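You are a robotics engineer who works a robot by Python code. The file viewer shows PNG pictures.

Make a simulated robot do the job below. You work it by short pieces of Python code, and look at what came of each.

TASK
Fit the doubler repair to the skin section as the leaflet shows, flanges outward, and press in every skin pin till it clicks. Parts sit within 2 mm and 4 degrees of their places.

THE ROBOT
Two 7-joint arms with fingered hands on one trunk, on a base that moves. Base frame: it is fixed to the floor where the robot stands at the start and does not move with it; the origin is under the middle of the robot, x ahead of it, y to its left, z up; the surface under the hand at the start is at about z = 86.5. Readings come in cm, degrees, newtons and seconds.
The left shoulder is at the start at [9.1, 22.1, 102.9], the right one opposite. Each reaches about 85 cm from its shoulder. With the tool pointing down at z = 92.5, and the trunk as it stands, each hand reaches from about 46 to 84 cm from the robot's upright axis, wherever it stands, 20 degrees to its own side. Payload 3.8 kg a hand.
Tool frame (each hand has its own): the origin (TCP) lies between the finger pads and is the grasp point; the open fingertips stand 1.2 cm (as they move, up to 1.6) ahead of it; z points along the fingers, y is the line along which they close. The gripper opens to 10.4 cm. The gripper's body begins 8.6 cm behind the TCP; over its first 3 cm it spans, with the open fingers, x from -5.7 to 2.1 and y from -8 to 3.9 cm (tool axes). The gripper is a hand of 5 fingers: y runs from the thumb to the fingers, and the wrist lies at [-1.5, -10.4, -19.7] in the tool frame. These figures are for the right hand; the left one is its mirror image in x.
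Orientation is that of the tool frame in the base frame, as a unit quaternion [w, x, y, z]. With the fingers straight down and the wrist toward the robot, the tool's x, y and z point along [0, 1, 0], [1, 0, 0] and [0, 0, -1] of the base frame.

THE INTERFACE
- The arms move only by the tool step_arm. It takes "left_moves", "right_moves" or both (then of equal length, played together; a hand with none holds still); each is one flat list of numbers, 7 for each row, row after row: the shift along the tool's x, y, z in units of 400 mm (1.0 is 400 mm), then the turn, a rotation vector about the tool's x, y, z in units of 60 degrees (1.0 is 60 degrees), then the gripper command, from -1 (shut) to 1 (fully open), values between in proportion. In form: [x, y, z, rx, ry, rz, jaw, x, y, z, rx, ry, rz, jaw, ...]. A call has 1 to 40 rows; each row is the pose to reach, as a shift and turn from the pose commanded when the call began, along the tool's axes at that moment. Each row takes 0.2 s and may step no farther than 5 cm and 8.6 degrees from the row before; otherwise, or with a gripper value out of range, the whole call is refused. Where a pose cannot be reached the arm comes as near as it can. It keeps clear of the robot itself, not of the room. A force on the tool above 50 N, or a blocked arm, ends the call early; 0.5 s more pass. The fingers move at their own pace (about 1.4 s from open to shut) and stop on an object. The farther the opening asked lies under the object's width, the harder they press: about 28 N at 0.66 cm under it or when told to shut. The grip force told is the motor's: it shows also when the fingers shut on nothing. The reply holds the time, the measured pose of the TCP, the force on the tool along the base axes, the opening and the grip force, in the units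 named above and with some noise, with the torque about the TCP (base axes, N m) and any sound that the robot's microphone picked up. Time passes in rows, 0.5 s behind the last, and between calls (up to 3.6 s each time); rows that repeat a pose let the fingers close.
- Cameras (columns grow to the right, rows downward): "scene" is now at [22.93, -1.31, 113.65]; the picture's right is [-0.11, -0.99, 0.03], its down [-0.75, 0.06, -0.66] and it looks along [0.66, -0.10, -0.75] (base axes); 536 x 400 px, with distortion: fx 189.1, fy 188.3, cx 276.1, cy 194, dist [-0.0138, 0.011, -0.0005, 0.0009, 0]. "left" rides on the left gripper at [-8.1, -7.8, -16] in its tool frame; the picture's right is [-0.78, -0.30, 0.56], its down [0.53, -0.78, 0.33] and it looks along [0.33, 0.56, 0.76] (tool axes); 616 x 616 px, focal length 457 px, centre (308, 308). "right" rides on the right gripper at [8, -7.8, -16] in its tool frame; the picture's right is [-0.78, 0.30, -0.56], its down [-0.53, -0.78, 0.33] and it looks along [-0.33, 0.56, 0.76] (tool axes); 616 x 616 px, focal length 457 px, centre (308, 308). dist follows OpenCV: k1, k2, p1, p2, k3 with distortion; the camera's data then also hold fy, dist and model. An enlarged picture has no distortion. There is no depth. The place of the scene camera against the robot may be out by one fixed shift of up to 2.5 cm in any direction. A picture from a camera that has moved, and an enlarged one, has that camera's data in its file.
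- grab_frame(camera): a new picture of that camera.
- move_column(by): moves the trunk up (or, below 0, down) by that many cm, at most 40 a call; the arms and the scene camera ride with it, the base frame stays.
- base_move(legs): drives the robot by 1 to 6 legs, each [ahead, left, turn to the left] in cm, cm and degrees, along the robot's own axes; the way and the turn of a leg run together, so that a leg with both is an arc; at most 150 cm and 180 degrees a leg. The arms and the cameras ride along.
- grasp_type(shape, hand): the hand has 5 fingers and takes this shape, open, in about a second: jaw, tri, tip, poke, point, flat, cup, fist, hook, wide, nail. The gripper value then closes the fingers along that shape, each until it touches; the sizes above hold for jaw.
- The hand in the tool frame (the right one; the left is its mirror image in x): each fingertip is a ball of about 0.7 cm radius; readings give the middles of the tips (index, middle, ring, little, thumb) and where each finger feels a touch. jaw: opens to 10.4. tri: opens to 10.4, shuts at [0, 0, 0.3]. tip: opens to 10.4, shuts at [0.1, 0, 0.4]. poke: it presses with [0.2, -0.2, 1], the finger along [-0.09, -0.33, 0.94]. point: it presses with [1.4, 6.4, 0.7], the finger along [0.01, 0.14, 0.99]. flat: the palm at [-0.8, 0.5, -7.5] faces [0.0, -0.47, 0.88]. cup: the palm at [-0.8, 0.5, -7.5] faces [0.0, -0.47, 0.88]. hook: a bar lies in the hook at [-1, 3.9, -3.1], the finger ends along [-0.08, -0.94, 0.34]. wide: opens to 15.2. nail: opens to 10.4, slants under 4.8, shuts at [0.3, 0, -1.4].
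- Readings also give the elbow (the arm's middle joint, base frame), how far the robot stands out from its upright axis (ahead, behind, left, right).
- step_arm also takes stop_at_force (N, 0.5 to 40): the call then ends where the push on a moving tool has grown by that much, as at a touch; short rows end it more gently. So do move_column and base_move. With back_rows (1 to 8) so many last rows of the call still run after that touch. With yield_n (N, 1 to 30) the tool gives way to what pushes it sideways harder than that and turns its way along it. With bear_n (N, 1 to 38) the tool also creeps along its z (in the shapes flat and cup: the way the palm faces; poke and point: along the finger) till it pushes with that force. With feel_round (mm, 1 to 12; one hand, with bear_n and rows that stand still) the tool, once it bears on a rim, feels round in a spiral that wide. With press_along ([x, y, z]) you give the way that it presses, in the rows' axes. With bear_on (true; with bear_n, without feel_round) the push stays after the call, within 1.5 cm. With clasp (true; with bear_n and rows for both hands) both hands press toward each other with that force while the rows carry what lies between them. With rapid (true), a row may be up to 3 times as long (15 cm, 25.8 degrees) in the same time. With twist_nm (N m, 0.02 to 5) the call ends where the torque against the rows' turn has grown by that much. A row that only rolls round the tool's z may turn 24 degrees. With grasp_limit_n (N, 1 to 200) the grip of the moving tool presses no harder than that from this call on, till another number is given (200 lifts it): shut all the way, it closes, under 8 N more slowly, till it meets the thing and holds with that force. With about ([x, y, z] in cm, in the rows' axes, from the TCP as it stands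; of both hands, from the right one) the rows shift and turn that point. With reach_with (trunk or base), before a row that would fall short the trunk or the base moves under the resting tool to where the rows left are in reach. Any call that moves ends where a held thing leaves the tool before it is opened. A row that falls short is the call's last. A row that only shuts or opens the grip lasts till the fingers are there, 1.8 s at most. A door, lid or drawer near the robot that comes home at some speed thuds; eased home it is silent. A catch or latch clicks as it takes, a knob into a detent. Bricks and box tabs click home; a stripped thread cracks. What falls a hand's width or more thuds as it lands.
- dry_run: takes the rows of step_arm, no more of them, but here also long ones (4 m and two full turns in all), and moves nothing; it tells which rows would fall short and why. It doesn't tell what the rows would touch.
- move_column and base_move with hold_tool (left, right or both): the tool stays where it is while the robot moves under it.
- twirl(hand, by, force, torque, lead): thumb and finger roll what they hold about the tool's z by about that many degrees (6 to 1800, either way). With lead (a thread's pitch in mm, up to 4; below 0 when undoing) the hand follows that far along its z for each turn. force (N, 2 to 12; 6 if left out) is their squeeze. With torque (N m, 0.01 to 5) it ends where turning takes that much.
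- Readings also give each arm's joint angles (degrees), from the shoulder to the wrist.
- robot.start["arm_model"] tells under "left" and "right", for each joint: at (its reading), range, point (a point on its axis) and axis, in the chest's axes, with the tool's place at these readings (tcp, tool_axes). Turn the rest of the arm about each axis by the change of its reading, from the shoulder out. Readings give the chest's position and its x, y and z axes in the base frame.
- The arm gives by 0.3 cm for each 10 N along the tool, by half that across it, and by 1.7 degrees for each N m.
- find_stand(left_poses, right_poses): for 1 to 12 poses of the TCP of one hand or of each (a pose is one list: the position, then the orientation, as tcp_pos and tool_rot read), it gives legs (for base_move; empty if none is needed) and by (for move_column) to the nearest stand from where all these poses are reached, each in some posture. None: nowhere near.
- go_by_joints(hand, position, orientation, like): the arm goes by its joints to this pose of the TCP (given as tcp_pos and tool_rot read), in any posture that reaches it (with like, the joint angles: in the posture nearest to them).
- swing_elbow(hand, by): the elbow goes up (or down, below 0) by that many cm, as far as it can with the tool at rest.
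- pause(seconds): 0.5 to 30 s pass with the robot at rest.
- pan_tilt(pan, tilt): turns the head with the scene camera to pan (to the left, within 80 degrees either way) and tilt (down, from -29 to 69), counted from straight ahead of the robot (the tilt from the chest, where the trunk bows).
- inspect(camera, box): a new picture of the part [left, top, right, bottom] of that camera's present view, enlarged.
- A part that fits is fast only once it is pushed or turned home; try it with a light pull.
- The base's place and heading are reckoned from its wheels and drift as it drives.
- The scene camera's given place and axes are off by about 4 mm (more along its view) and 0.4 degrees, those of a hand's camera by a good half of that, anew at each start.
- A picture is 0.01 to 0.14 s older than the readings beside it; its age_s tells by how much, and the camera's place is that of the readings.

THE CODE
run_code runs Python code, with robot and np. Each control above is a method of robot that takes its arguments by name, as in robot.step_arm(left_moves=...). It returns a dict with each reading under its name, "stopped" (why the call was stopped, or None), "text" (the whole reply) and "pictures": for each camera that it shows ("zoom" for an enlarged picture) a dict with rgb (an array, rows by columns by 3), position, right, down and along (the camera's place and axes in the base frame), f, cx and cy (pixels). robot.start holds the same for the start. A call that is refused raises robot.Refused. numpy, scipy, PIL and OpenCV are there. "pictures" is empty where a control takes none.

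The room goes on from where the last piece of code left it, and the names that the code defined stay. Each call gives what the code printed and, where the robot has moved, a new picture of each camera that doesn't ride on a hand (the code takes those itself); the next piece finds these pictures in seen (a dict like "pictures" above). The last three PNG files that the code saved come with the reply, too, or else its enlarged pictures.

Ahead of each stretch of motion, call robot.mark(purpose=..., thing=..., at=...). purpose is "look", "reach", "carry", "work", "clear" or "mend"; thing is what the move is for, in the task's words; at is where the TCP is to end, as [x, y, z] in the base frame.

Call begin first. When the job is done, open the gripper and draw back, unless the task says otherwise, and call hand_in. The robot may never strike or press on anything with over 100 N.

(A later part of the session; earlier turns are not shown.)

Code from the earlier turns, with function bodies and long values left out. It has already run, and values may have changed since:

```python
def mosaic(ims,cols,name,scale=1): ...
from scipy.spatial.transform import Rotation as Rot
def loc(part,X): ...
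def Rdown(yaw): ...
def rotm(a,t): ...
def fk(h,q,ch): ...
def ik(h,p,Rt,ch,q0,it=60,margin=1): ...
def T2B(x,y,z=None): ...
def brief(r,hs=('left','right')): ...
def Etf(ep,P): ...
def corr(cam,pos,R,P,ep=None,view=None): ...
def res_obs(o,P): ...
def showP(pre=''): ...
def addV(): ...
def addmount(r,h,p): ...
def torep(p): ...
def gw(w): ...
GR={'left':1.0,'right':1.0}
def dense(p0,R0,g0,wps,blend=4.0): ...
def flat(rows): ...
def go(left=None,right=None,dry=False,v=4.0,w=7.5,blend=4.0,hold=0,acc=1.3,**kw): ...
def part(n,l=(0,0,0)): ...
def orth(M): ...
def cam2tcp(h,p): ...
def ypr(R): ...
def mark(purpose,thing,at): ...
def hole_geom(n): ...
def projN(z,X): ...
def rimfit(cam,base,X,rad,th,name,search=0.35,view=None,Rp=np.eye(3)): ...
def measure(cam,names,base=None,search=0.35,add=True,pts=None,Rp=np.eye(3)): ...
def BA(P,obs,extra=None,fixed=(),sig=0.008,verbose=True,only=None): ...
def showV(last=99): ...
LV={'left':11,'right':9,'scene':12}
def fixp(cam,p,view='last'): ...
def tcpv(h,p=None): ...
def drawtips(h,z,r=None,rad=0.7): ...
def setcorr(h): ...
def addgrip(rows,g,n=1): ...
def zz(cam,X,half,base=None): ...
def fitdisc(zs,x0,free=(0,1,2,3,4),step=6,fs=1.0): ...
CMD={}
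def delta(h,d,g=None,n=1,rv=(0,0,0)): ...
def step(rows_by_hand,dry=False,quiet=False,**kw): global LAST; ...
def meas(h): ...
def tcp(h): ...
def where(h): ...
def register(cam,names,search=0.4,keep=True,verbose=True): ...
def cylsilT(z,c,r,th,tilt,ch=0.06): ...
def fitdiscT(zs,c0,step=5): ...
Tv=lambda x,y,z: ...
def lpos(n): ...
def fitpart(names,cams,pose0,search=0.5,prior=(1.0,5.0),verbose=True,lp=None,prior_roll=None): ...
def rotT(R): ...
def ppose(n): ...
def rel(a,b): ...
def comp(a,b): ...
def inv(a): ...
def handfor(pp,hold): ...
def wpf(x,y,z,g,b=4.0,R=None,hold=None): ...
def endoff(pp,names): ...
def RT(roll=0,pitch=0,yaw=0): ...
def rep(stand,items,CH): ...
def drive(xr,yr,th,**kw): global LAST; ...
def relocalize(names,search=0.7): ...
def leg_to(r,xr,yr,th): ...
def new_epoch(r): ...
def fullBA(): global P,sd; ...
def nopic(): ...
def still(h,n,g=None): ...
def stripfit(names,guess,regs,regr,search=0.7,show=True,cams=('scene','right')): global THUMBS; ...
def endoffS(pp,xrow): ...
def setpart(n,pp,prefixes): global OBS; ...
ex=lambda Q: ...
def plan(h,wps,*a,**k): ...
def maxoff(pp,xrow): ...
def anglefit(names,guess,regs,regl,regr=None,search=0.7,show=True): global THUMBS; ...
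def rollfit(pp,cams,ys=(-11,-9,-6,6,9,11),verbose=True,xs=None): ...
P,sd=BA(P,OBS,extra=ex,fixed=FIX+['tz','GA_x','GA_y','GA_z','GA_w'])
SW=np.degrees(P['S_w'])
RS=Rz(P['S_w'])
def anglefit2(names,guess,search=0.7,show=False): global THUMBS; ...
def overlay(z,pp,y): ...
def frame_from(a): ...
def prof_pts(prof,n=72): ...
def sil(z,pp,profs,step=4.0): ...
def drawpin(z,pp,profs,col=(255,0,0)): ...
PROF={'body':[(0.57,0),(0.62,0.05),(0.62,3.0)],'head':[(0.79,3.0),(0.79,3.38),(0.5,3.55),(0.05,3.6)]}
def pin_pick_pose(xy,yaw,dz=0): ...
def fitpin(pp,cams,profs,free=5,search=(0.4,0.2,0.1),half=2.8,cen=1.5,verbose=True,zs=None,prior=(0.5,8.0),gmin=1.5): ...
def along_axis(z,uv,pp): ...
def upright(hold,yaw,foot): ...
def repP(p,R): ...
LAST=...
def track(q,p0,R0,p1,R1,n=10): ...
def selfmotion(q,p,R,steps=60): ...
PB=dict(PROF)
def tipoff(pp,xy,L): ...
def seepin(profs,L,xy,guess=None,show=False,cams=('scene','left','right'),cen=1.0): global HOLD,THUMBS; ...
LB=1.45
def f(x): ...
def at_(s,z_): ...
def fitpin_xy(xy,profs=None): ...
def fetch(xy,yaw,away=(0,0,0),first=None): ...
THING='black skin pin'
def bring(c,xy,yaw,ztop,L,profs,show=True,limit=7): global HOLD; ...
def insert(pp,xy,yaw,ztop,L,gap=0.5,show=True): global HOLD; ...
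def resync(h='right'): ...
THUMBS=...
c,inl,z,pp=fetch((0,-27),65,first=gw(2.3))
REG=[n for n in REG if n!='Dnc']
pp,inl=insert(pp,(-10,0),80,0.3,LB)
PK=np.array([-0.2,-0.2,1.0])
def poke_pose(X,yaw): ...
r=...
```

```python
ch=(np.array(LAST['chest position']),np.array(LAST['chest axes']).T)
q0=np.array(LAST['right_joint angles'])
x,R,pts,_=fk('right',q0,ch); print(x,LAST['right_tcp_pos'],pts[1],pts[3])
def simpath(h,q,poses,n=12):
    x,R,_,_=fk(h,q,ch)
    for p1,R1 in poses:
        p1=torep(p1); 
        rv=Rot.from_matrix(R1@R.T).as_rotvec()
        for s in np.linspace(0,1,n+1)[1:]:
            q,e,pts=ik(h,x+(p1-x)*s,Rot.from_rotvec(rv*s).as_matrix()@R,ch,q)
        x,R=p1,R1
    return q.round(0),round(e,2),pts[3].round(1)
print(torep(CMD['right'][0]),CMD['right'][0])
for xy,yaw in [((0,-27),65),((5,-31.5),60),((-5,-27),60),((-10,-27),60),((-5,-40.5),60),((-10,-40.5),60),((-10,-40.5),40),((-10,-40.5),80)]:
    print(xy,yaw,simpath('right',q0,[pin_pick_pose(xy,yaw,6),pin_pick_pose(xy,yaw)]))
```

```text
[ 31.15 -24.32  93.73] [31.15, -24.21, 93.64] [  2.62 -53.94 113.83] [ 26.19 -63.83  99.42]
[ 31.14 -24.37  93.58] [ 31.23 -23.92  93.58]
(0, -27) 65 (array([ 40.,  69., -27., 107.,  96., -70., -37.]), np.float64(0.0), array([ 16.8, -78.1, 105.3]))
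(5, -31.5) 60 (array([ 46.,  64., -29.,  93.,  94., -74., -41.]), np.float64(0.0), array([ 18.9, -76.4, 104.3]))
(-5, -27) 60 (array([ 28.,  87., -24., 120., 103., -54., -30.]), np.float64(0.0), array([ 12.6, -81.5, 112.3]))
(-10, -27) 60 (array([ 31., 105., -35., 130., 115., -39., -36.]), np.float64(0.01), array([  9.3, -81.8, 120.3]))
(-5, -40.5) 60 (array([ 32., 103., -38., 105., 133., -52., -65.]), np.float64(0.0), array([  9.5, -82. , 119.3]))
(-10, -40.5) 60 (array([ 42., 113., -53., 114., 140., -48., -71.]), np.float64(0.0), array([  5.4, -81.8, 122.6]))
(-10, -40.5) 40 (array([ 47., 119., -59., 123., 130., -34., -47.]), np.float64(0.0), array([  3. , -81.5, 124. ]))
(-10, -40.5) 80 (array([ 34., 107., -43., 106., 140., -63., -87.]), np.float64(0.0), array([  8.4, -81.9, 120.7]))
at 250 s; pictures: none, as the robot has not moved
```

```python
def simcycle(ch,q,poses,h='right',n=8):
    x,R,_,_=fk(h,q,ch); out=[]; smin=9e9; dmax=0
    for p1,R1 in poses:
        p1=torep(p1); rv=Rot.from_matrix(R1@R.T).as_rotvec(); n=max(2,int(np.linalg.norm(p1-x)/3)+1)
        for s in np.linspace(0,1,n+1)[1:]:
            q2,e,pts=ik(h,x+(p1-x)*s,Rot.from_rotvec(rv*s).as_matrix()@R,ch,q); dmax=max(dmax,abs(q2-q).max()); q=q2
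        x,R=p1,R1; out.append(np.r_[q,e,pts[3][2]])
    return np.array(out),dmax
BR=[(-10,-40.5),(-5,-40.5),(-10,-36),(-5,-36),(-10,-31.5),(-5,-31.5),(-10,-27),(-5,-27)]
HO=[(5,8.1),(5,2.7),(5,-2.7),(5,-8.1),(-5,8.1),(-5,2.7),(-5,-2.7),(-5,-8.1)]
poses=[]
for b,o in zip(BR,HO):
    Rr=Rdown(SW+(75 if o[0]>0 else 65))
    poses+=[pin_pick_pose(b,60,6),pin_pick_pose(b,60),pin_pick_pose(b,60,10),(T2B(*o,10.5),Rr),(T2B(*o,4.4),Rr),(T2B(*o,8),Rr)]
o,dm=simcycle(ch,q0,poses); print(dm); print(o[1::6].round(0)); print(o[4::6].round(0))
def moved(dx,dy,dth):
    b=torep(T2B(-50,-3,0)); b[2]=0; Rz=rotm(np.array([0,0,1.]),np.radians(dth))
    return (b+Tv(dx,dy,0)+Rz@(ch[0]-b),Rz@ch[1])
for cand in [(-3,-8,-5),(0,-10,-5),(-3,-4,-15),(0,0,-15),(-4,-12,0)]:
    o,dm=simcycle(moved(*cand),q0,poses); print(cand,dm,o[:,7].max()); print(o[[1,4,7,25,28,43,46]].round(0))
```

```text
19.867420629733065
[[ 43. 113. -54. 114. 139. -48. -71.   0. 122.]
 [-62.  82.  67. 105. 116. -64. -56.   0. 112.]
 [-57.  72.  64. 121. 108. -64. -47.   0. 110.]
 [-54.  83.  59. 111. 112. -60. -48.   0. 112.]
 [-51.  75.  57. 126. 103. -61. -38.   0. 110.]
 [-65.  87.  68. 116. 110. -55. -40.   0. 113.]
 [-62.  81.  65. 130. 101. -54. -29.   0. 112.]
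 [-63.  91.  66. 120. 105. -51. -31.   0. 114.]]
[[-65. 146.  69.  99. 108. -30. -12.   6. 120.]
 [-65. 146.  69.  94. 115. -38. -21.   2. 120.]
 [-65. 144.  68.  90. 121. -45. -29.   0. 120.]
 [-64. 136.  67.  93. 123. -47. -35.   0. 120.]
 [-65. 146.  73. 113.  83. -38.  25.   3. 120.]
 [-64. 143.  72. 113.  88. -42.  19.   0. 121.]
 [-62. 133.  70. 118.  92. -42.  11.   0. 120.]
 [-62. 122.  69. 122.  96. -44.   2.   0. 119.]]
(-3, -8, -5) 14.088261440271289 0.013939697152243908
[[ 27.  86. -23. 116. 108. -58. -40.   0. 112.]
 [ 85. -14. -57.  40.  71. -69. -30.   0. 109.]
 [ 40.  70. -27. 105.  98. -70. -39.   0. 106.]
 [ 40.  72. -33. 123.  89. -64. -21.   0. 106.]
 [ 77.   0. -65.  82.  59. -73.   7.   0. 104.]
 [ 56.  58. -47. 113.  83. -67. -17.   0. 104.]
 [ 72.  28. -59. 105.  70. -74.   1.   0. 103.]]
(0, -10, -5) 19.677459425301848 0.01858981960353467
[[ 26.  96. -26. 124. 113. -48. -39.   0. 116.]
 [ 83. -13. -58.  49.  68. -70. -23.   0. 108.]
 [ 33.  75. -24. 113.  99. -65. -35.   0. 107.]
 [ 37.  74. -32. 130.  87. -61. -15.   0. 107.]
 [ 77.  -2. -67.  85.  57. -74.  12.   0. 104.]
 [ 56.  60. -48. 120.  81. -66. -10.   0. 104.]
 [ 72.  27. -62. 110.  67. -74.   7.   0. 103.]]
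(-3, -4, -15) 40.989836282626 0.5481290028992069
[[  46.   62.  -31.  103.   96.  -77.  -44.    0.  103.]
 [  99.  -22.  -90.   28.  114.  -60.  -42.    0.  114.]
 [  98.   64.  -95.   91.  118.  -59.  -52.    0.  113.]
 [ 103.   66. -101.  112.  108.  -50.  -33.    0.  114.]
 [ 109.   -3. -101.   78.  100.  -44.    4.    0.  118.]
 [ 105.   53. -103.  102.  109.  -47.  -29.    0.  115.]
 [ 111.   25. -103.   98.  104.  -44.   -8.    0.  119.]]
(0, 0, -15) 8.982541436711799 0.010516944995232447
[[ 38.  71. -25. 104. 103. -74. -50.   0. 106.]
 [ 82. -10. -60.  55.  74. -73. -30.   0. 107.]
 [ 51.  61. -33.  93.  98. -79. -51.   0. 104.]
 [ 46.  68. -36. 115.  96. -69. -35.   0. 105.]
 [ 76.   4. -67.  92.  64. -73.   4.   0. 104.]
 [ 60.  56. -49. 108.  90. -70. -30.   0. 104.]
 [ 72.  30. -60. 107.  77. -74.  -7.   0. 103.]]
(-4, -12, 0) 19.28338106986429 0.01609449999227926
[[ 26.  95. -26. 121. 111. -48. -36.   0. 116.]
 [ 88. -17. -54.  30.  69. -67. -32.   0. 111.]
 [ 33.  75. -22. 110.  97. -65. -33.   0. 107.]
 [ 37.  73. -30. 126.  85. -62. -13.   0. 106.]
 [ 78.  -2. -64.  77.  57. -73.   8.   0. 105.]
 [ 54.  59. -45. 116.  79. -67. -10.   0. 104.]
 [ 71.  27. -58. 103.  66. -75.   5.   0. 103.]]
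at 250 s; pictures: none, as the robot has not moved
```

```python
p,R=CMD['right']; top=np.r_[p[:2],P['S_z']+7.5]
GR['right']=gw(2.3); rows=plan('right',[(top,R,gw(2.4))],v=2.5,acc=1.3)
rows=np.vstack([np.r_[0,0,0,0,0,0,gw(2.3)],rows])
mark('reach','black skin pin',top)
r=step({'right':rows},quiet=True); print(r['stopped'],r['right_contact_force'])
r=robot.grasp_type(shape='poke',hand='right'); LAST=r; GR['right']=1.0; brief(r,['right'])
```

```text
None [-0.8, 0.2, -0.2]
t 254.4 stopped: None | robot [-7.4, -33.64, 13.5] chest [-6.34, -33.36, 114.42] 8.7
  right [31.06, -24.27, 97.55] [0.005, 0.01, 1.0, -0.003] F [0.3, -0.2, -0.1] T [0.02, -0.02, 0.02] w 0.0 gf 0.0 
    q [63.9, 33.6, -47.5, 121.6, 75.2, -84.8, -2.6] elb [27.27, -62.65, 101.08] 
    tips [[0.17, 0.2, 0.34], [-0.88, -0.42, -4.17], [-2.49, -0.72, -4.87], [-3.74, -0.92, -5.67], [1.07, -0.05, -3.67]]
at 254 s; pictures: scene
```

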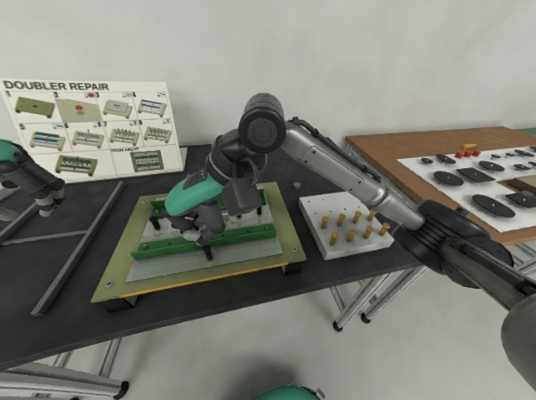

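```python
def look(cams=('scene','left','right')):
    global THUMBS
    good=[]
    for c in cams:
        ob=register(c,REG,keep=False,verbose=False,search=0.55)
        if len(ob)>=3 or c=='scene': good.append(c)
        print('  ',c,len(ob),np.array([P['V%d_%d'%(LV[c],k)] for k in range(6)]).round(2),end='')
    print(); THUMBS=[]; return good
good=look()
pp,zs,inl=fitpin((T2B(-10,0,1.0),np.eye(3)),good,PROF,half=4,cen=2.6)
print('head',loc('S',pp[0]+pp[1][:,2]*3.6))
pv,Rv=tcpv('right'); print('tcp by cam',loc('S',pv),'meas',loc('S',meas('right')[0]),'cmd',loc('S',CMD['right'][0]),'tip',loc('S',pv+Rv@LAST['right_fingertips'][0]))
ims=[]
for z in zs:
    z2=dict(z); z2['rgb']=drawpin(z,pp,PROF); ims.append(drawtips('right',z2))
mosaic(ims,3,'m1.png',0.85)
```

```text
scene 4 [-0.   -0.01 -0.   -0.    0.02  0.01]   left 8 [ 0.15 -0.15 -0.02  0.   -0.1   0.18]   right 3 [ 0.01 -0.06  0.04 -0.06  0.03  0.03]
pin foot T [-9.98 -0.02  1.01] lean(T) [ 0.4 -0. ] inl {'scene': 0.51, 'left': 1.0, 'right': 0.5}
head [-9.95 -0.02  4.61]
tcp by cam [-10.29  -0.06   7.53] meas [-10.31   0.02   7.56] cmd [-10.25  -0.1    7.5 ] tip [-10.42   0.17   7.18]
at 254 s; pictures: m1.png
```

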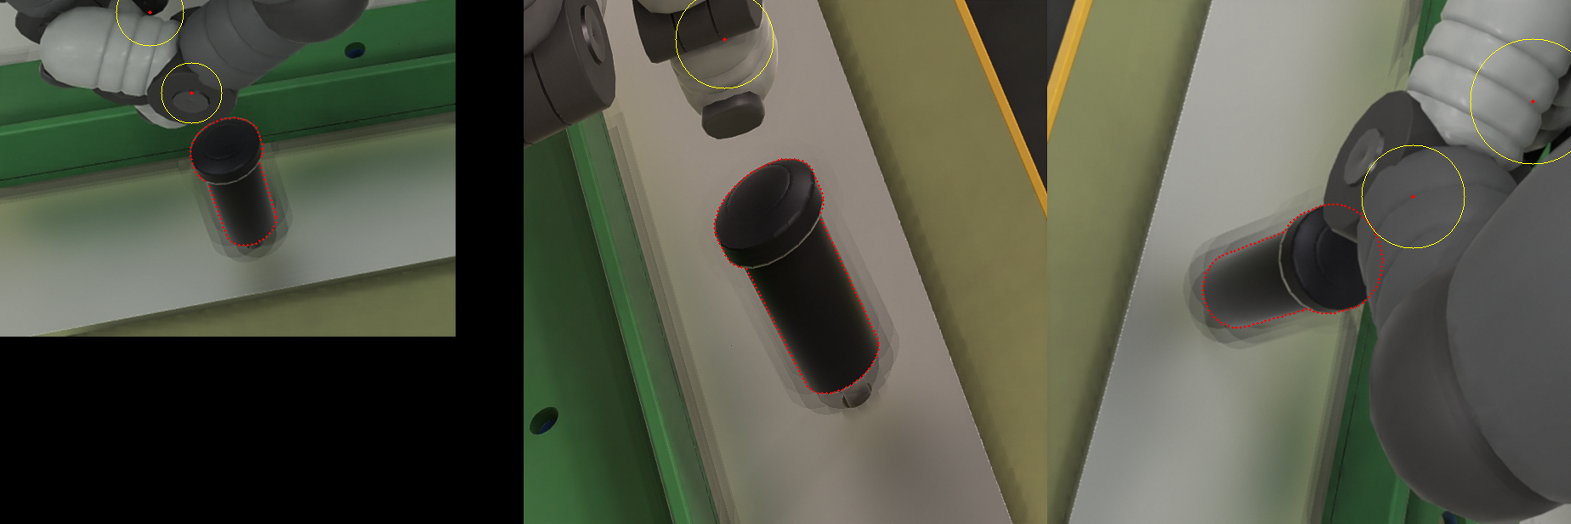

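```python
PKR=np.array([0.17,0.15,1.04])
def poke_at(X,yaw,off=np.zeros(3)):
    R=Rdown(SW+yaw); return X-R@PKR-off,R
def sounds(r):
    return [l for l in r['text'].split('\n') if any(w in l.lower() for w in ('click','sound','heard','thud','crack'))]
head=pp[0]+pp[1][:,2]*3.6
off=pv-CMD['right'][0]; off[2]=0
a=poke_at(head+[0,0,0.35],80,off); b=poke_at(T2B(-10,0,0.3+3.6-1.1),80,off)
r1=plan('right',[(a[0],a[1],1)],v=1.2,acc=1.3)
p0,R0=CMD['right']; n=int(np.ceil(np.linalg.norm(b[0]-a[0])/0.25))
r2=np.array([np.r_[R0.T@(a[0]+(b[0]-a[0])*(i+1)/n-p0)/40,r1[-1][3:]] for i in range(n)])
rows=np.vstack([r1,r2]); print(len(rows))
mark('work','black skin pin',poke_at(T2B(-10,0,3.9),80,off)[0])
r=step({'right':rows},stop_at_force=20); print(sounds(r))
good=look()
pp,zs,inl=fitpin((T2B(-10,0,0.5),np.eye(3)),good,PROF,half=3.5,cen=2.2)
pv,Rv=tcpv('right'); print('tcp by cam',loc('S',pv),'meas',loc('S',meas('right')[0]),'tip',loc('S',pv+Rv@LAST['right_fingertips'][0]))
mosaic([drawpin(z,pp,PROF) for z in zs],3,'m1.png',0.85)
```

```text
12
  (pose re-read; off by [-0.01  0.12  1.26] )
t 258.0 stopped: stopped in row 12 (right hand): the force on the tool changed by as much as was asked; the commanded pose now lies on the row's line, as far along as the tool got | robot [-7.39, -33.64, 13.5] chest [-6.49, -33.31, 114.36] 8.6
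  right [31.65, -24.28, 95.07] [0.001, 0.011, 1.0, 0.004] F [0.8, 0.4, 0.8] T [0.05, -0.01, -0.02] w 0.0 gf 0.0 
    q [60.4, 35.0, -48.3, 121.2, 73.4, -81.5, -5.2] elb [26.51, -63.57, 99.73] 
    tips [[0.1, 0.65, 0.45], [-0.93, -0.4, -4.67], [-2.5, -0.72, -5.48], [-3.7, -0.9, -6.14], [0.59, -0.32, -4.12]]
  > right joints allow a turn about the tool's z of: [160.0, -170.0]
  > heard: snap
  > stopped in row 12 (right hand): the force on the tool changed by as much as was asked; the commanded pose now lies on the row's line, as far along as the tool got
['heard: snap']
   scene 2 [ 0.03 -0.01 -0.03  0.01  0.02  0.  ]   left 7 [ 0.29 -0.29 -0.15  0.07  0.07  0.11]   right 2 [ 0.34  0.07 -0.14 -0.01 -1.09 -0.84]
pin foot T [-9.99 -0.02  0.28] lean(T) [0.6 1.5] inl {'scene': 0.66, 'left': 0.9}
tcp by cam [-9.8  -0.17  4.72] meas [-9.81 -0.1   5.1 ] tip [-9.8   0.48  4.27]
at 258 s; pictures: scene, m1.png
```

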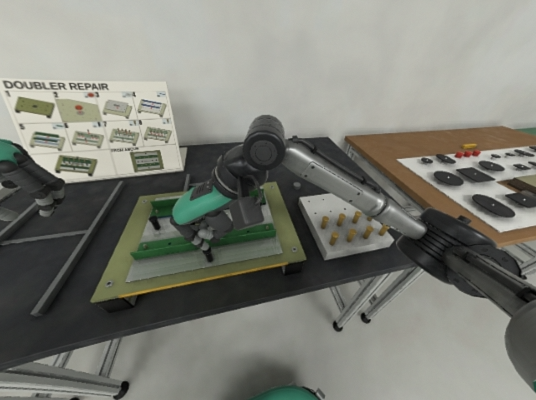

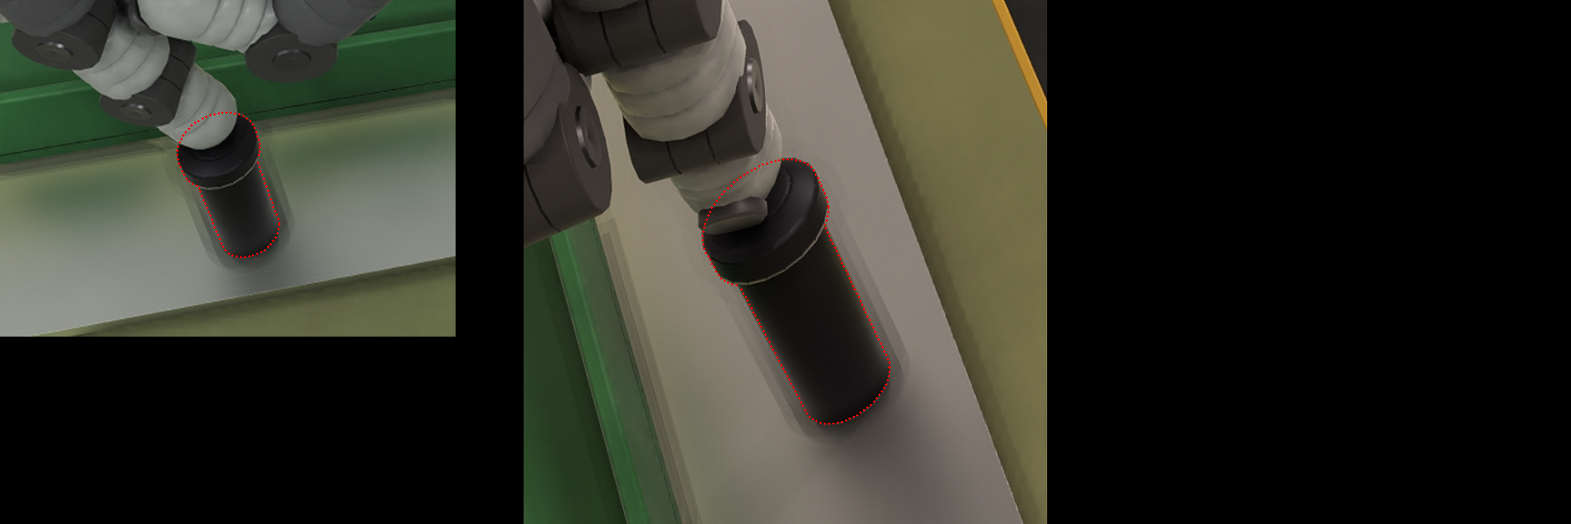

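```python
BL={'m1':(0,11.5),'m2':(0,6.5),'fc':(10,0),'m3':(0,-6.5),'m4':(0,-11.5)}
HD={}; ims=[]
for n,xy in BL.items():
    pp,zs,inl=fitpin((T2B(*xy,1.0),np.eye(3)),['scene','left'],PROF,half=3.0,cen=1.8,search=(0.5,0.25,0.1))
    HD[n]=pp[0]+pp[1][:,2]*3.6; print(n,'head',loc('S',HD[n]))
    ims+=[drawpin(z,pp,PROF) for z in zs]
mosaic(ims,4,'m1.png',0.6)
```

```text
pin foot T [-0.08 11.39  1.06] lean(T) [-4.7 -4.3] inl {'scene': 0.98, 'left': 0.99}
m1 head [-0.37 11.12  4.64]
pin foot T [-0.04  6.59  1.07] lean(T) [ 0.4 -0.1] inl {'scene': 0.09, 'left': 0.98}
m2 head [-0.01  6.58  4.67]
pin foot T [10.05 -0.08  0.96] lean(T) [ 1.5 -0.2] inl {'scene': 0.21, 'left': 0.91}
fc head [10.15 -0.09  4.56]
pin foot T [ 0.16 -6.8   1.09] lean(T) [0.3 8.2] inl {'scene': 0.28, 'left': 0.69}
m3 head [ 0.18 -6.29  4.65]
pin foot T [  0.02 -11.56   1.03] lean(T) [0.7 2.9] inl {'scene': 0.34, 'left': 0.82}
m4 head [  0.07 -11.38   4.63]
at 258 s; pictures: m1.png
```

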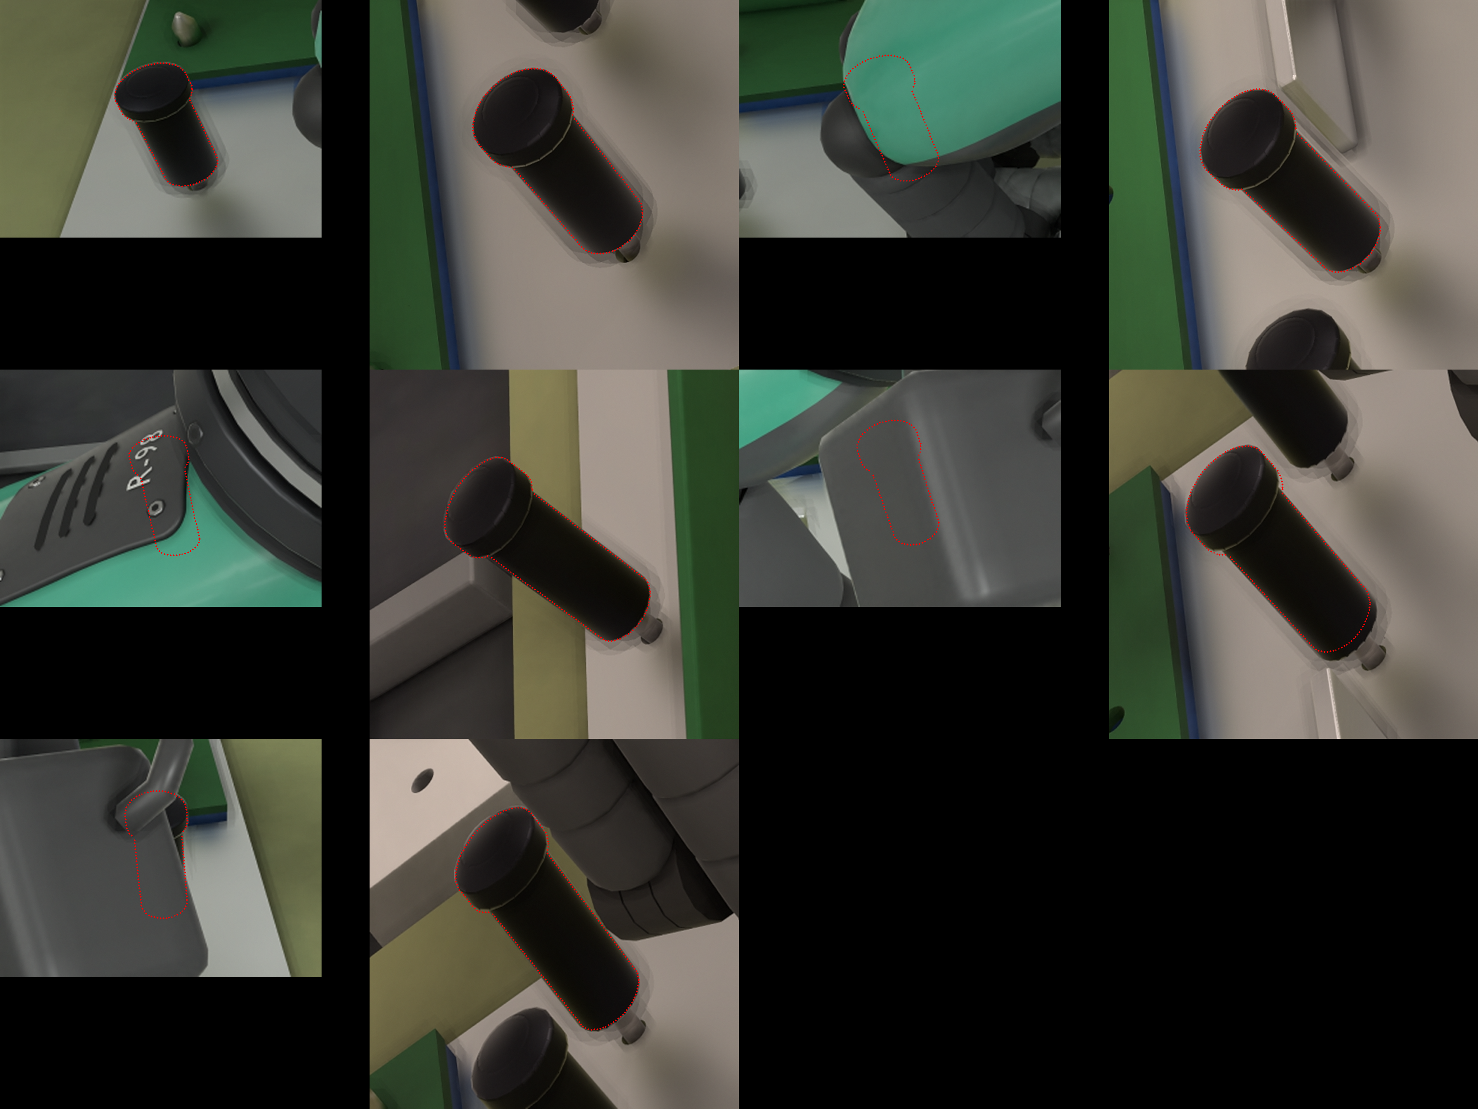

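```python
PKR=np.array([0.12,0.45,1.12])
def over(head,yaw,zt=6.2,gap=0.6):
    p,R=CMD['right']; a,Ra=poke_at(head+[0,0,gap],yaw); z=max(P['S_z']+zt+1.1,a[2]+0.6)
    rows=plan('right',[(np.r_[p[:2],z],R,1,1.0),(np.r_[a[:2],z],Ra,1,0.9),(a,Ra,1)],v=3.0,acc=1.1); rows=np.vstack([rows,rows[-1:]])
    d=robot.dry_run(right_moves=flat(rows)); assert d['text'].startswith('every row'),d['text']
    mark('reach',THING,a)
    r=step({'right':rows},quiet=True); print('over',r['stopped'],r['right_contact_force'],'tip',r['right_fingertips'][0],'q',r['right_joint angles'],sounds(r))
def aim(xy,ztop,gap=0.75,show=True):
    good=look()
    pp,zs,inl=fitpin((T2B(*xy,ztop+gap),np.eye(3)),good,PROF,half=3.6,cen=2.5,search=(0.5,0.25,0.1))
    head=pp[0]+pp[1][:,2]*3.6
    pv,Rv=tcpv('right'); t=np.array(LAST['right_fingertips'][0])
    print('head',loc('S',head),'ball by cam',loc('S',pv+Rv@t),'ball by cmd',loc('S',CMD['right'][0]+CMD['right'][1]@t),good)
    if show:
        ims=[]
        for z in zs:
            z2=dict(z); z2['rgb']=drawpin(z,pp,PROF); ims.append(drawtips('right',z2))
        mosaic(ims,3,'m1.png',0.85)
    return head,(pv-CMD['right'][0])*[1,1,0] if 'right' in good else np.zeros(3)
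over(HD['m1'],70)
head,off=aim(BL['m1'],0.3)
```

```text
over None [0.0, 0.6, 0.0] tip [0.31, -0.12, 0.32] q [72.9, 12.3, -55.6, 90.6, 63.2, -79.3, -1.4] []
   scene 8 [ 0.   -0.01  0.   -0.    0.04  0.02]   left 5 [ 0.23 -0.14 -0.12  0.01 -0.04  0.15]   right 3 [-0.05 -0.02  0.08 -0.04  0.01  0.  ]
pin foot T [-0.08 11.38  1.05] lean(T) [-4.3 -4.4] inl {'scene': 0.83, 'left': 0.96, 'right': 0.56}
head [-0.35 11.1   4.63] ball by cam [-0.71 10.6   5.67] ball by cmd [-0.74 10.65  6.04] ['scene', 'left', 'right']
at 260 s; pictures: scene, m1.png
```

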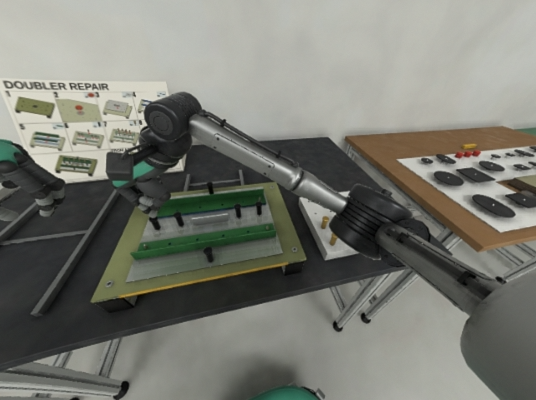

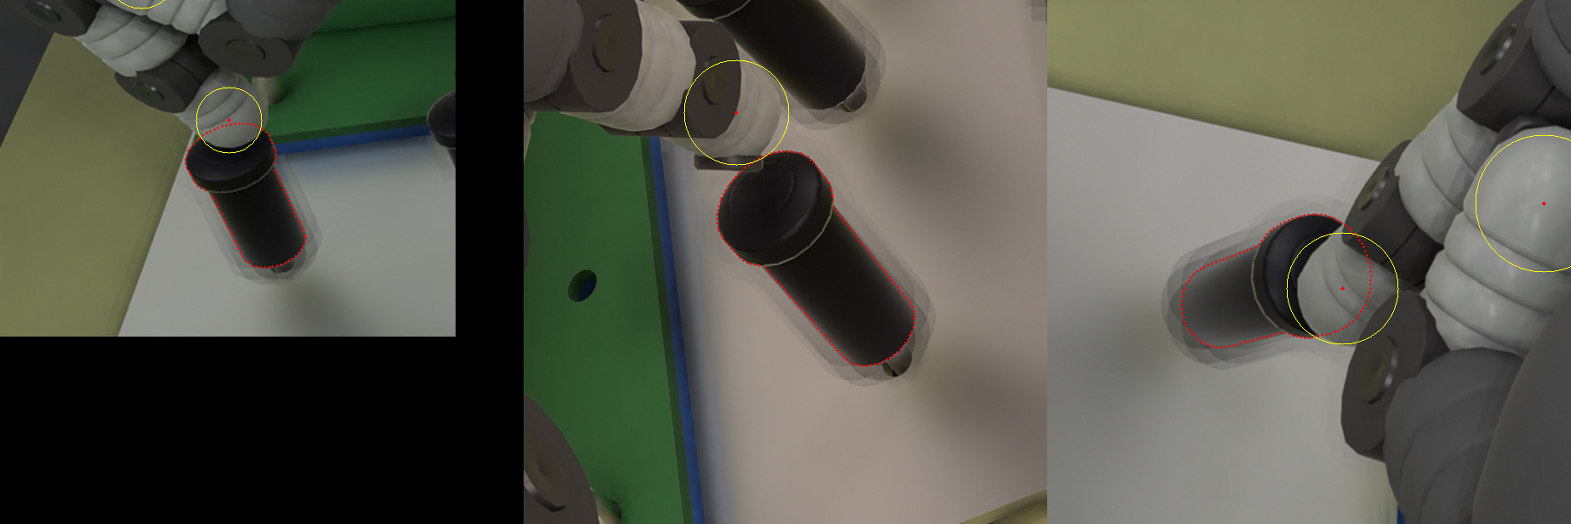

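```python
PKR=np.array([0.22,0.05,1.03])
def press(head,off,xy,ztop,yaw,F=20,show=True,deep=1.2):
    p0,R0=CMD['right']; seat=T2B(*xy,ztop+3.6); mid=seat+(head-seat)*[0.25,0.25,0]
    W=[p0]+[poke_at(X,yaw,off)[0] for X in (head+[0,0,0.3],head,mid,mid-[0,0,deep])]
    if p0[2]<W[1][2]+0.1: W[1][2]=p0[2]-0.1
    R=Rdown(SW+yaw); rv=np.degrees(Rot.from_matrix(R0.T@R).as_rotvec())/60
    W=np.array(W); s=np.r_[0,np.cumsum(np.linalg.norm(np.diff(W,axis=0),axis=1))]
    ss=list(np.linspace(0,s[1],int(np.ceil(s[1]/0.45))+1)[1:]); ss+=list(np.linspace(s[1],s[-1],int(np.ceil((s[-1]-s[1])/0.27))+1)[1:])
    rows=np.array([np.r_[R0.T@(np.array([np.interp(t,s,W[:,k]) for k in range(3)])-p0)/40,rv,1] for t in ss])
    mark('work',THING,poke_at(seat,yaw,off)[0])
    r=step({'right':rows},stop_at_force=F,quiet=True); print('press',xy,len(rows),r['stopped'] and r['stopped'][:60],r['right_contact_force'],'tip',r['right_fingertips'][0],sounds(r))
    good=look()
    pp,zs,inl=fitpin((T2B(*xy,ztop+0.1),np.eye(3)),good,PROF,half=3.4,cen=2.0,search=(0.5,0.25,0.1))
    if show: mosaic([drawpin(z,pp,PROF) for z in zs],3,'m1.png',0.7)
    return r,pp
r,pp=press(head,off,BL['m1'],0.3,70)
```

```text
press (0, 11.5) 11 stopped in row 11 (right hand): the force on the tool change [-0.1, -0.5, 5.3] tip [0.1, 0.59, 0.48] ['heard: snap']
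   scene 8 [ 0.07  0.02 -0.03 -0.03  0.03  0.03]   left 5 [ 0.3  -0.13 -0.22  0.07  0.02  0.  ]   right 2 [ 0.05  0.08  0.08 -0.03  0.06  0.08]
pin foot T [ 0.04 11.52  0.33] lean(T) [1. 2.] inl {'scene': 0.92, 'left': 0.78}
at 263 s; pictures: scene, m1.png
```

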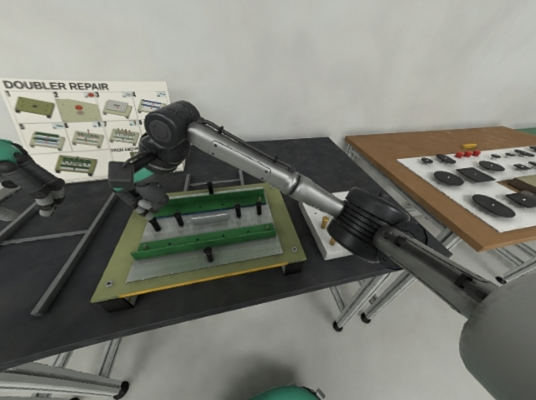

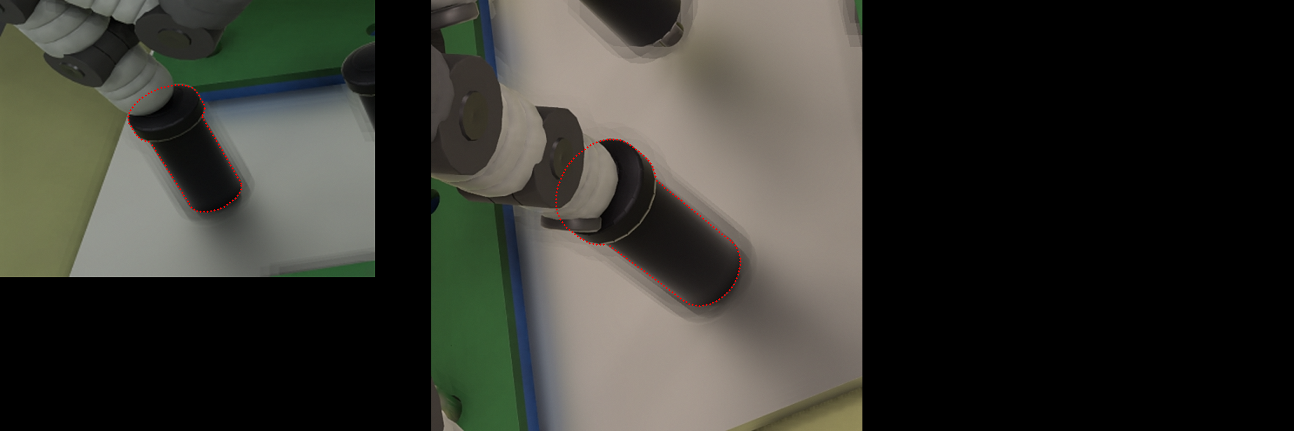

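```python
PKR=np.array([0.22,0.15,1.03])
over(HD['m2'],70,zt=5.6,gap=0.8)
head,off=aim(BL['m2'],0.3,show=False)
assert np.linalg.norm((head-T2B(*BL['m2'],4.6)))<0.6
r,pp=press(head,off,BL['m2'],0.3,70)
```

```text
over None [0.8, -0.1, 0.7] tip [0.19, 0.05, 0.31] q [71.0, 18.6, -52.5, 95.6, 65.4, -81.2, -3.5] []
   scene 7 [ 0.01  0.   -0.   -0.01  0.02  0.03]   left 6 [ 0.19 -0.19 -0.22  0.15  0.02  0.15]   right 3 [ 0.05  0.02  0.2  -0.03  0.06  0.12]
pin foot T [0.04 6.49 0.95] lean(T) [0.4 0.1] inl {'scene': 0.93, 'left': 1.0, 'right': 0.65}
head [0.06 6.5  4.55] ball by cam [-0.05  6.34  6.01] ball by cmd [-0.01  6.48  6.19] ['scene', 'left', 'right']
press (0, 6.5) 10 stopped in row 10 (right hand): the force on the tool change [0.6, 0.4, 0.3] tip [0.23, 0.31, 0.39] ['heard: snap']
   scene 7 [ 0.04  0.01 -0.02 -0.02  0.03  0.04]   left 6 [ 0.25 -0.2  -0.27  0.14  0.05  0.14]   right 3 [ 0.05 -0.02  0.05 -0.03  0.02  0.09]
pin foot T [0.02 6.49 0.3 ] lean(T) [0.2 0.1] inl {'scene': 0.86, 'left': 0.81, 'right': 0.78}
at 268 s; pictures: scene, m1.png
```

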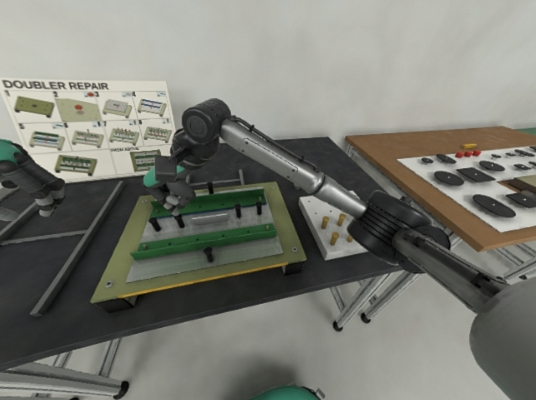

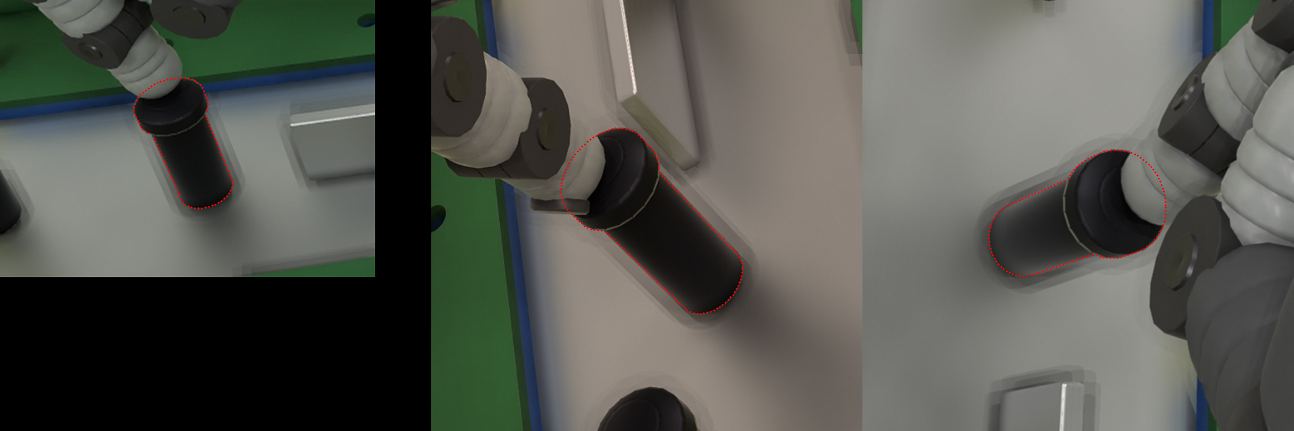

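```python
def click(xy,ztop,yaw,guess=None,gap=0.72,zt=None,F=20):
    h0=guess if guess is not None else T2B(*xy,ztop+gap+3.6)
    over(h0,yaw,zt=zt or ztop+5.3,gap=0.8)
    head,off=aim(xy,ztop,gap=gap,show=False)
    assert np.linalg.norm(head-T2B(*xy,ztop+gap+3.6))<0.7
    return press(head,off,xy,ztop,yaw,F=F)
r,pp=click(BL['fc'],0.3,65,HD['fc'])
```

```text
over None [-1.2, -0.5, 0.2] tip [0.27, -0.23, 0.22] q [74.6, 20.0, -47.8, 77.5, 68.8, -79.8, -17.3] []
   scene 8 [ 0.03  0.01 -0.01 -0.02  0.02  0.03]   left 8 [ 0.22 -0.2  -0.23  0.16  0.05  0.15]   right 4 [ 0.09  0.08 -0.12  0.01  0.01 -0.03]
pin foot T [10.01 -0.02  1.02] lean(T) [1.5 0.1] inl {'scene': 0.8, 'left': 0.89, 'right': 0.66}
head [10.1  -0.01  4.61] ball by cam [ 9.59 -0.59  6.17] ball by cmd [ 9.94 -0.42  6.17] ['scene', 'left', 'right']
press (10, 0) 11 None [2.2, 0.1, 18.8] tip [0.29, -0.24, 0.23] ['heard: snap']
   scene 8 [ 0.02  0.01  0.01 -0.01  0.02  0.03]   left 8 [ 0.32 -0.1  -0.13  0.22 -0.06  0.16]   right 4 [ 0.06 -0.03  0.08 -0.01  0.02 -0.03]
pin foot T [ 9.96 -0.01  0.31] lean(T) [-1.   0.3] inl {'scene': 0.53, 'left': 0.86, 'right': 0.64}
at 272 s; pictures: scene, m1.png
```

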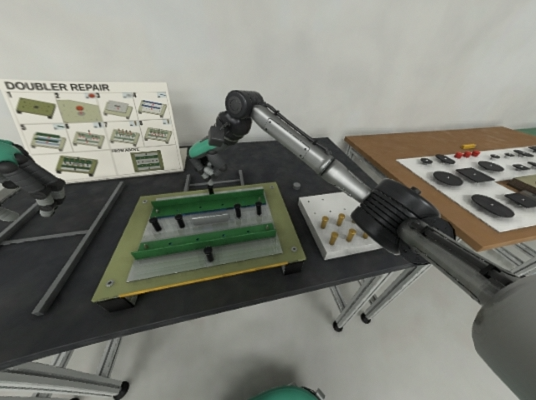

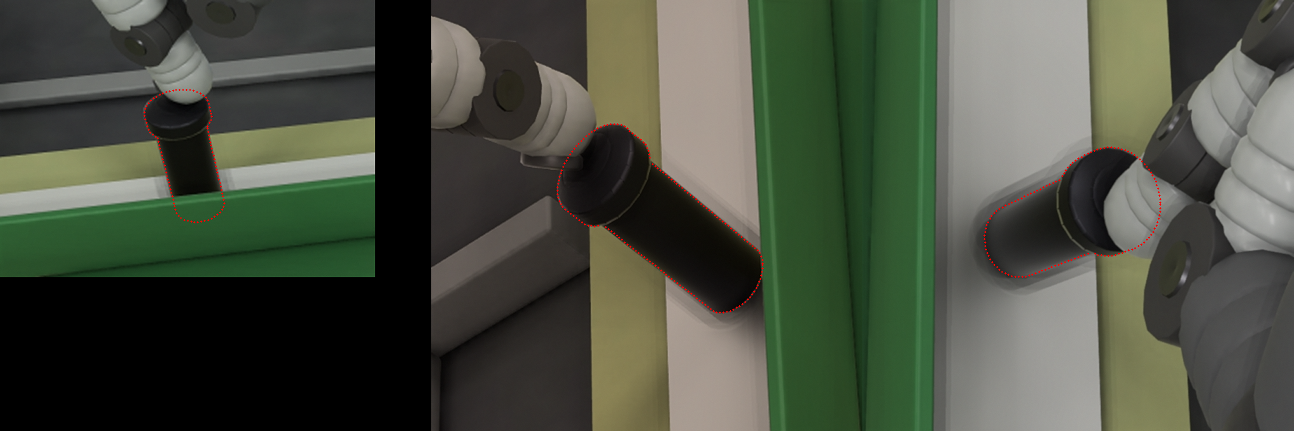

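```python
PKR=np.array([0.24,0.08,1.0])
r,pp=click(BL['m3'],0.3,60)
```

```text
over None [0.1, -0.1, 5.1] tip [0.24, -0.15, 0.28] q [61.4, 39.3, -43.2, 110.6, 69.1, -81.1, -1.0] []
   scene 8 [ 0.04 -0.   -0.01 -0.02  0.03  0.03]   left 8 [ 0.24 -0.25 -0.22  0.17  0.02  0.1 ]   right 7 [ 0.12  0.04 -0.07 -0.1   0.03  0.08]
pin foot T [-0.05 -6.63  0.96] lean(T) [-2.7 -5.6] inl {'scene': 0.9, 'left': 0.86, 'right': 0.55}
head [-0.21 -6.99  4.54] ball by cam [-0.13 -6.67  5.22] ball by cmd [-0.22 -6.59  5.31] ['scene', 'left', 'right']
press (0, -6.5) 10 stopped in row 10 (right hand): the force on the tool change [0.2, 0.0, 4.6] tip [0.25, 0.21, 0.31] []
   scene 8 [ 0.03 -0.   -0.01 -0.01  0.01 -0.  ]   left 8 [ 0.2  -0.24 -0.23  0.14  0.    0.06]   right 7 [-0.01  0.04  0.14  0.14 -0.09  0.01]
pin foot T [-0.02 -6.54  0.56] lean(T) [ 0. -5.] inl {'scene': 0.56, 'left': 0.62, 'right': 0.46}
at 277 s; pictures: scene, m1.png
```

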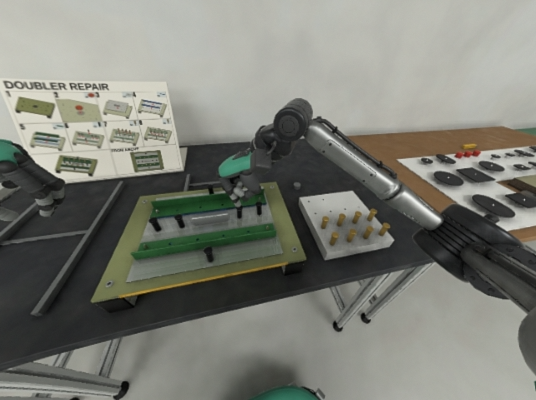

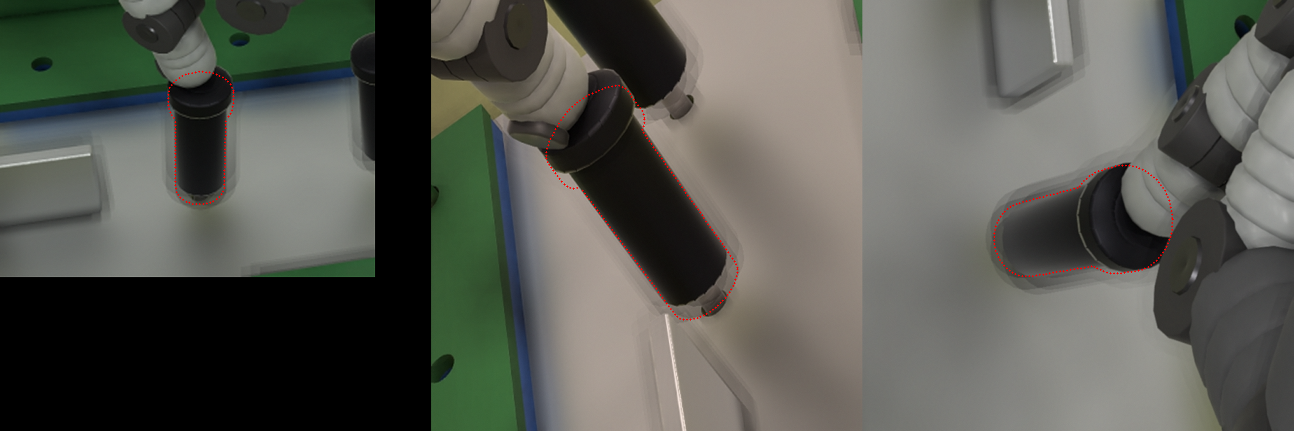

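```python
pp,zs,inl=fitpin((T2B(0,-6.6,0.95),Rot.from_rotvec(RS@np.radians([5,0,0])).as_matrix()),['scene','left','right'],PROF,half=3.4,cen=1.8,search=(0.3,0.15,0.1))
head=pp[0]+pp[1][:,2]*3.6; pv,Rv=tcpv('right'); t=np.array(LAST['right_fingertips'][0])
print('head',loc('S',head),'ball by cam',loc('S',pv+Rv@t),'ball by cmd',loc('S',CMD['right'][0]+CMD['right'][1]@t),'tip',loc('S',pp[0]-pp[1][:,2]*LB))
ims=[]
for z in zs:
    z2=dict(z); z2['rgb']=drawpin(z,pp,PROF); ims.append(drawtips('right',z2))
mosaic(ims,3,'m1.png',0.85)
print(LAST['text'])
```

```text
pin foot T [ 0.   -6.59  0.87] lean(T) [-0.7 -4.4] inl {'scene': 0.82, 'left': 0.88, 'right': 0.54}
head [-0.04 -6.86  4.46] ball by cam [ 0.04 -6.48  5.  ] ball by cmd [ 0.06 -6.55  5.16] tip [ 0.02 -6.47 -0.58]
t: 276.8
left_tcp_pos: [34.54, 2.4, 101.95]
left_tool_rot: [-0.003, 0.979, 0.202, 0.0]
left_contact_force: [0.3, 0.2, -0.8]
left_ft_torque: [0.01, -0.01, -0.01]
left_gripper_width: 2.49
left_gripper_force: 0.1
left_shape: tri
left_fingertips: [[-0.93, 2.04, 0.4], [0.82, 2.01, 0.43], [2.51, -0.73, -5.54], [3.58, -0.86, -6.11], [0.0, -2.12, 0.23]]
left_joint angles: [114.6, 67.3, -97.0, 94.6, 126.1, -74.9, -54.7]
left_elbow: [-0.51, 17.49, 117.09]
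right_tcp_pos: [42.54, -29.31, 95.53]
right_tool_rot: [-0.003, 0.186, 0.983, -0.001]
right_contact_force: [0.2, 0.0, 4.6]
right_ft_torque: [0.04, 0.0, 0.0]
right_gripper_width: 0.0
right_gripper_force: 0.0
right_shape: poke
right_fingertips: [[0.25, 0.21, 0.31], [-0.93, -0.4, -4.67], [-2.5, -0.72, -5.48], [-3.7, -0.9, -6.14], [0.59, -0.32, -4.12]]
right_touch: [[0.26, 0.31, 0.97], -, -, -, -]
right_joint angles: [60.9, 39.6, -42.7, 110.8, 69.4, -80.5, -1.2]
right_elbow: [26.38, -65.73, 100.91]
right joints allow a turn about the tool's z of: [170.0, -160.0]
trunk travel left (down, up): [-21.7, 23.9]
robot x, y, heading: [-7.38, -33.64, 13.5]
stands out: [56.3, 39.0, 54.5, 47.0]
chest position: [-6.37, -33.27, 114.45]
chest axes: [[0.9618, 0.2287, -0.1507], [-0.2313, 0.9729, -0.0002], [0.1465, 0.035, 0.9886]]
head pan, tilt: [-18.0, 32.0]
stopped in row 10 (right hand): the force on the tool changed by as much as was asked; the commanded pose now lies on the row's line, as far along as the tool got
at 277 s; pictures: m1.png
```

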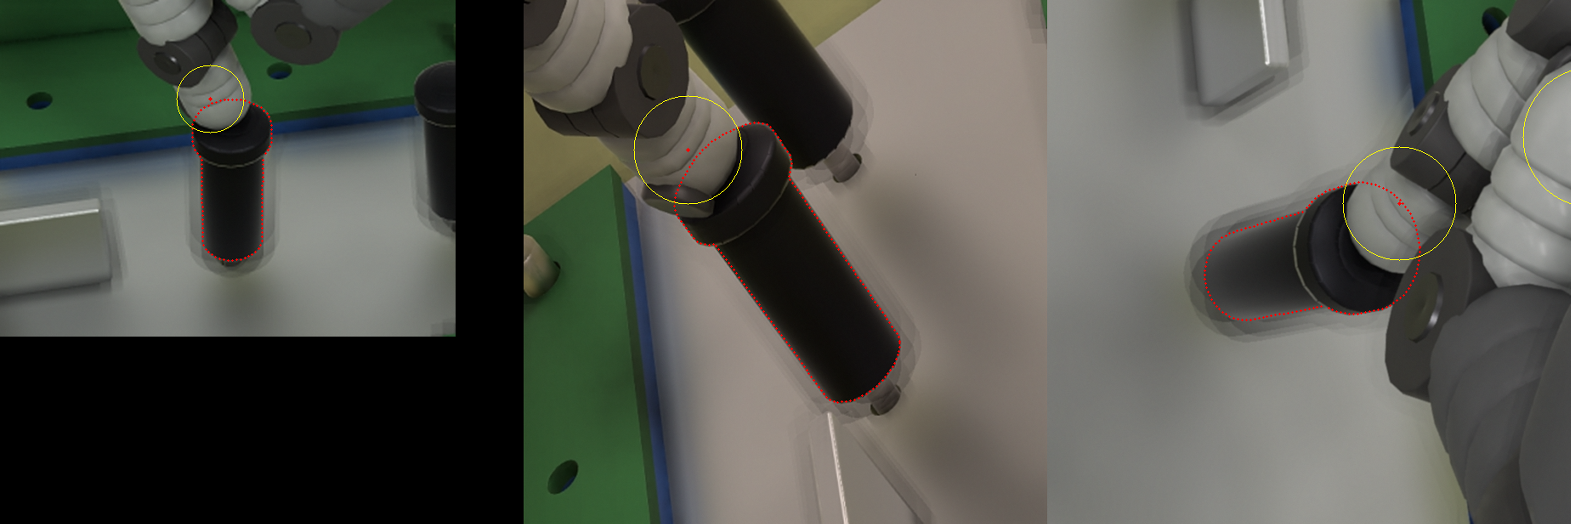

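```python
p0,R0=CMD['right']
D=[Tv(0.02,0.18,-0.02),Tv(0.04,0.34,-0.08)]+[Tv(0.04,0.34,-0.08-0.25*i) for i in range(1,9)]
rows=np.array([np.r_[R0.T@d/40,0,0,0,1] for d in D])
mark('mend',THING,p0+Tv(0.04,0.34,-0.57))
r=step({'right':rows},stop_at_force=20,quiet=True); print(r['stopped'],r['right_contact_force'],r['right_fingertips'][0],sounds(r))
good=look()
pp,zs,inl=fitpin((T2B(0,-6.5,0.4),np.eye(3)),good,PROF,half=3.4,cen=2.0,search=(0.5,0.25,0.1))
mosaic([drawpin(z,pp,PROF) for z in zs],3,'m1.png',0.7)
```

```text
stopped in row 10 (right hand): the force on the tool changed by as much as was asked; the commanded pose now lies on the row's line, as far along as the tool got [0.7, 0.3, 3.6] [0.14, 0.2, 0.32] ['heard: snap']
   scene 7 [ 0.08  0.   -0.04 -0.02  0.01 -0.01]   left 8 [ 0.29 -0.25 -0.26  0.14  0.05  0.06]   right 6 [ 0.06  0.05  0.01  0.1  -0.16  0.06]
pin foot T [ 0.02 -6.5   0.3 ] lean(T) [0.2 0.2] inl {'scene': 0.9, 'left': 0.89, 'right': 0.73}
at 280 s; pictures: scene, m1.png
```

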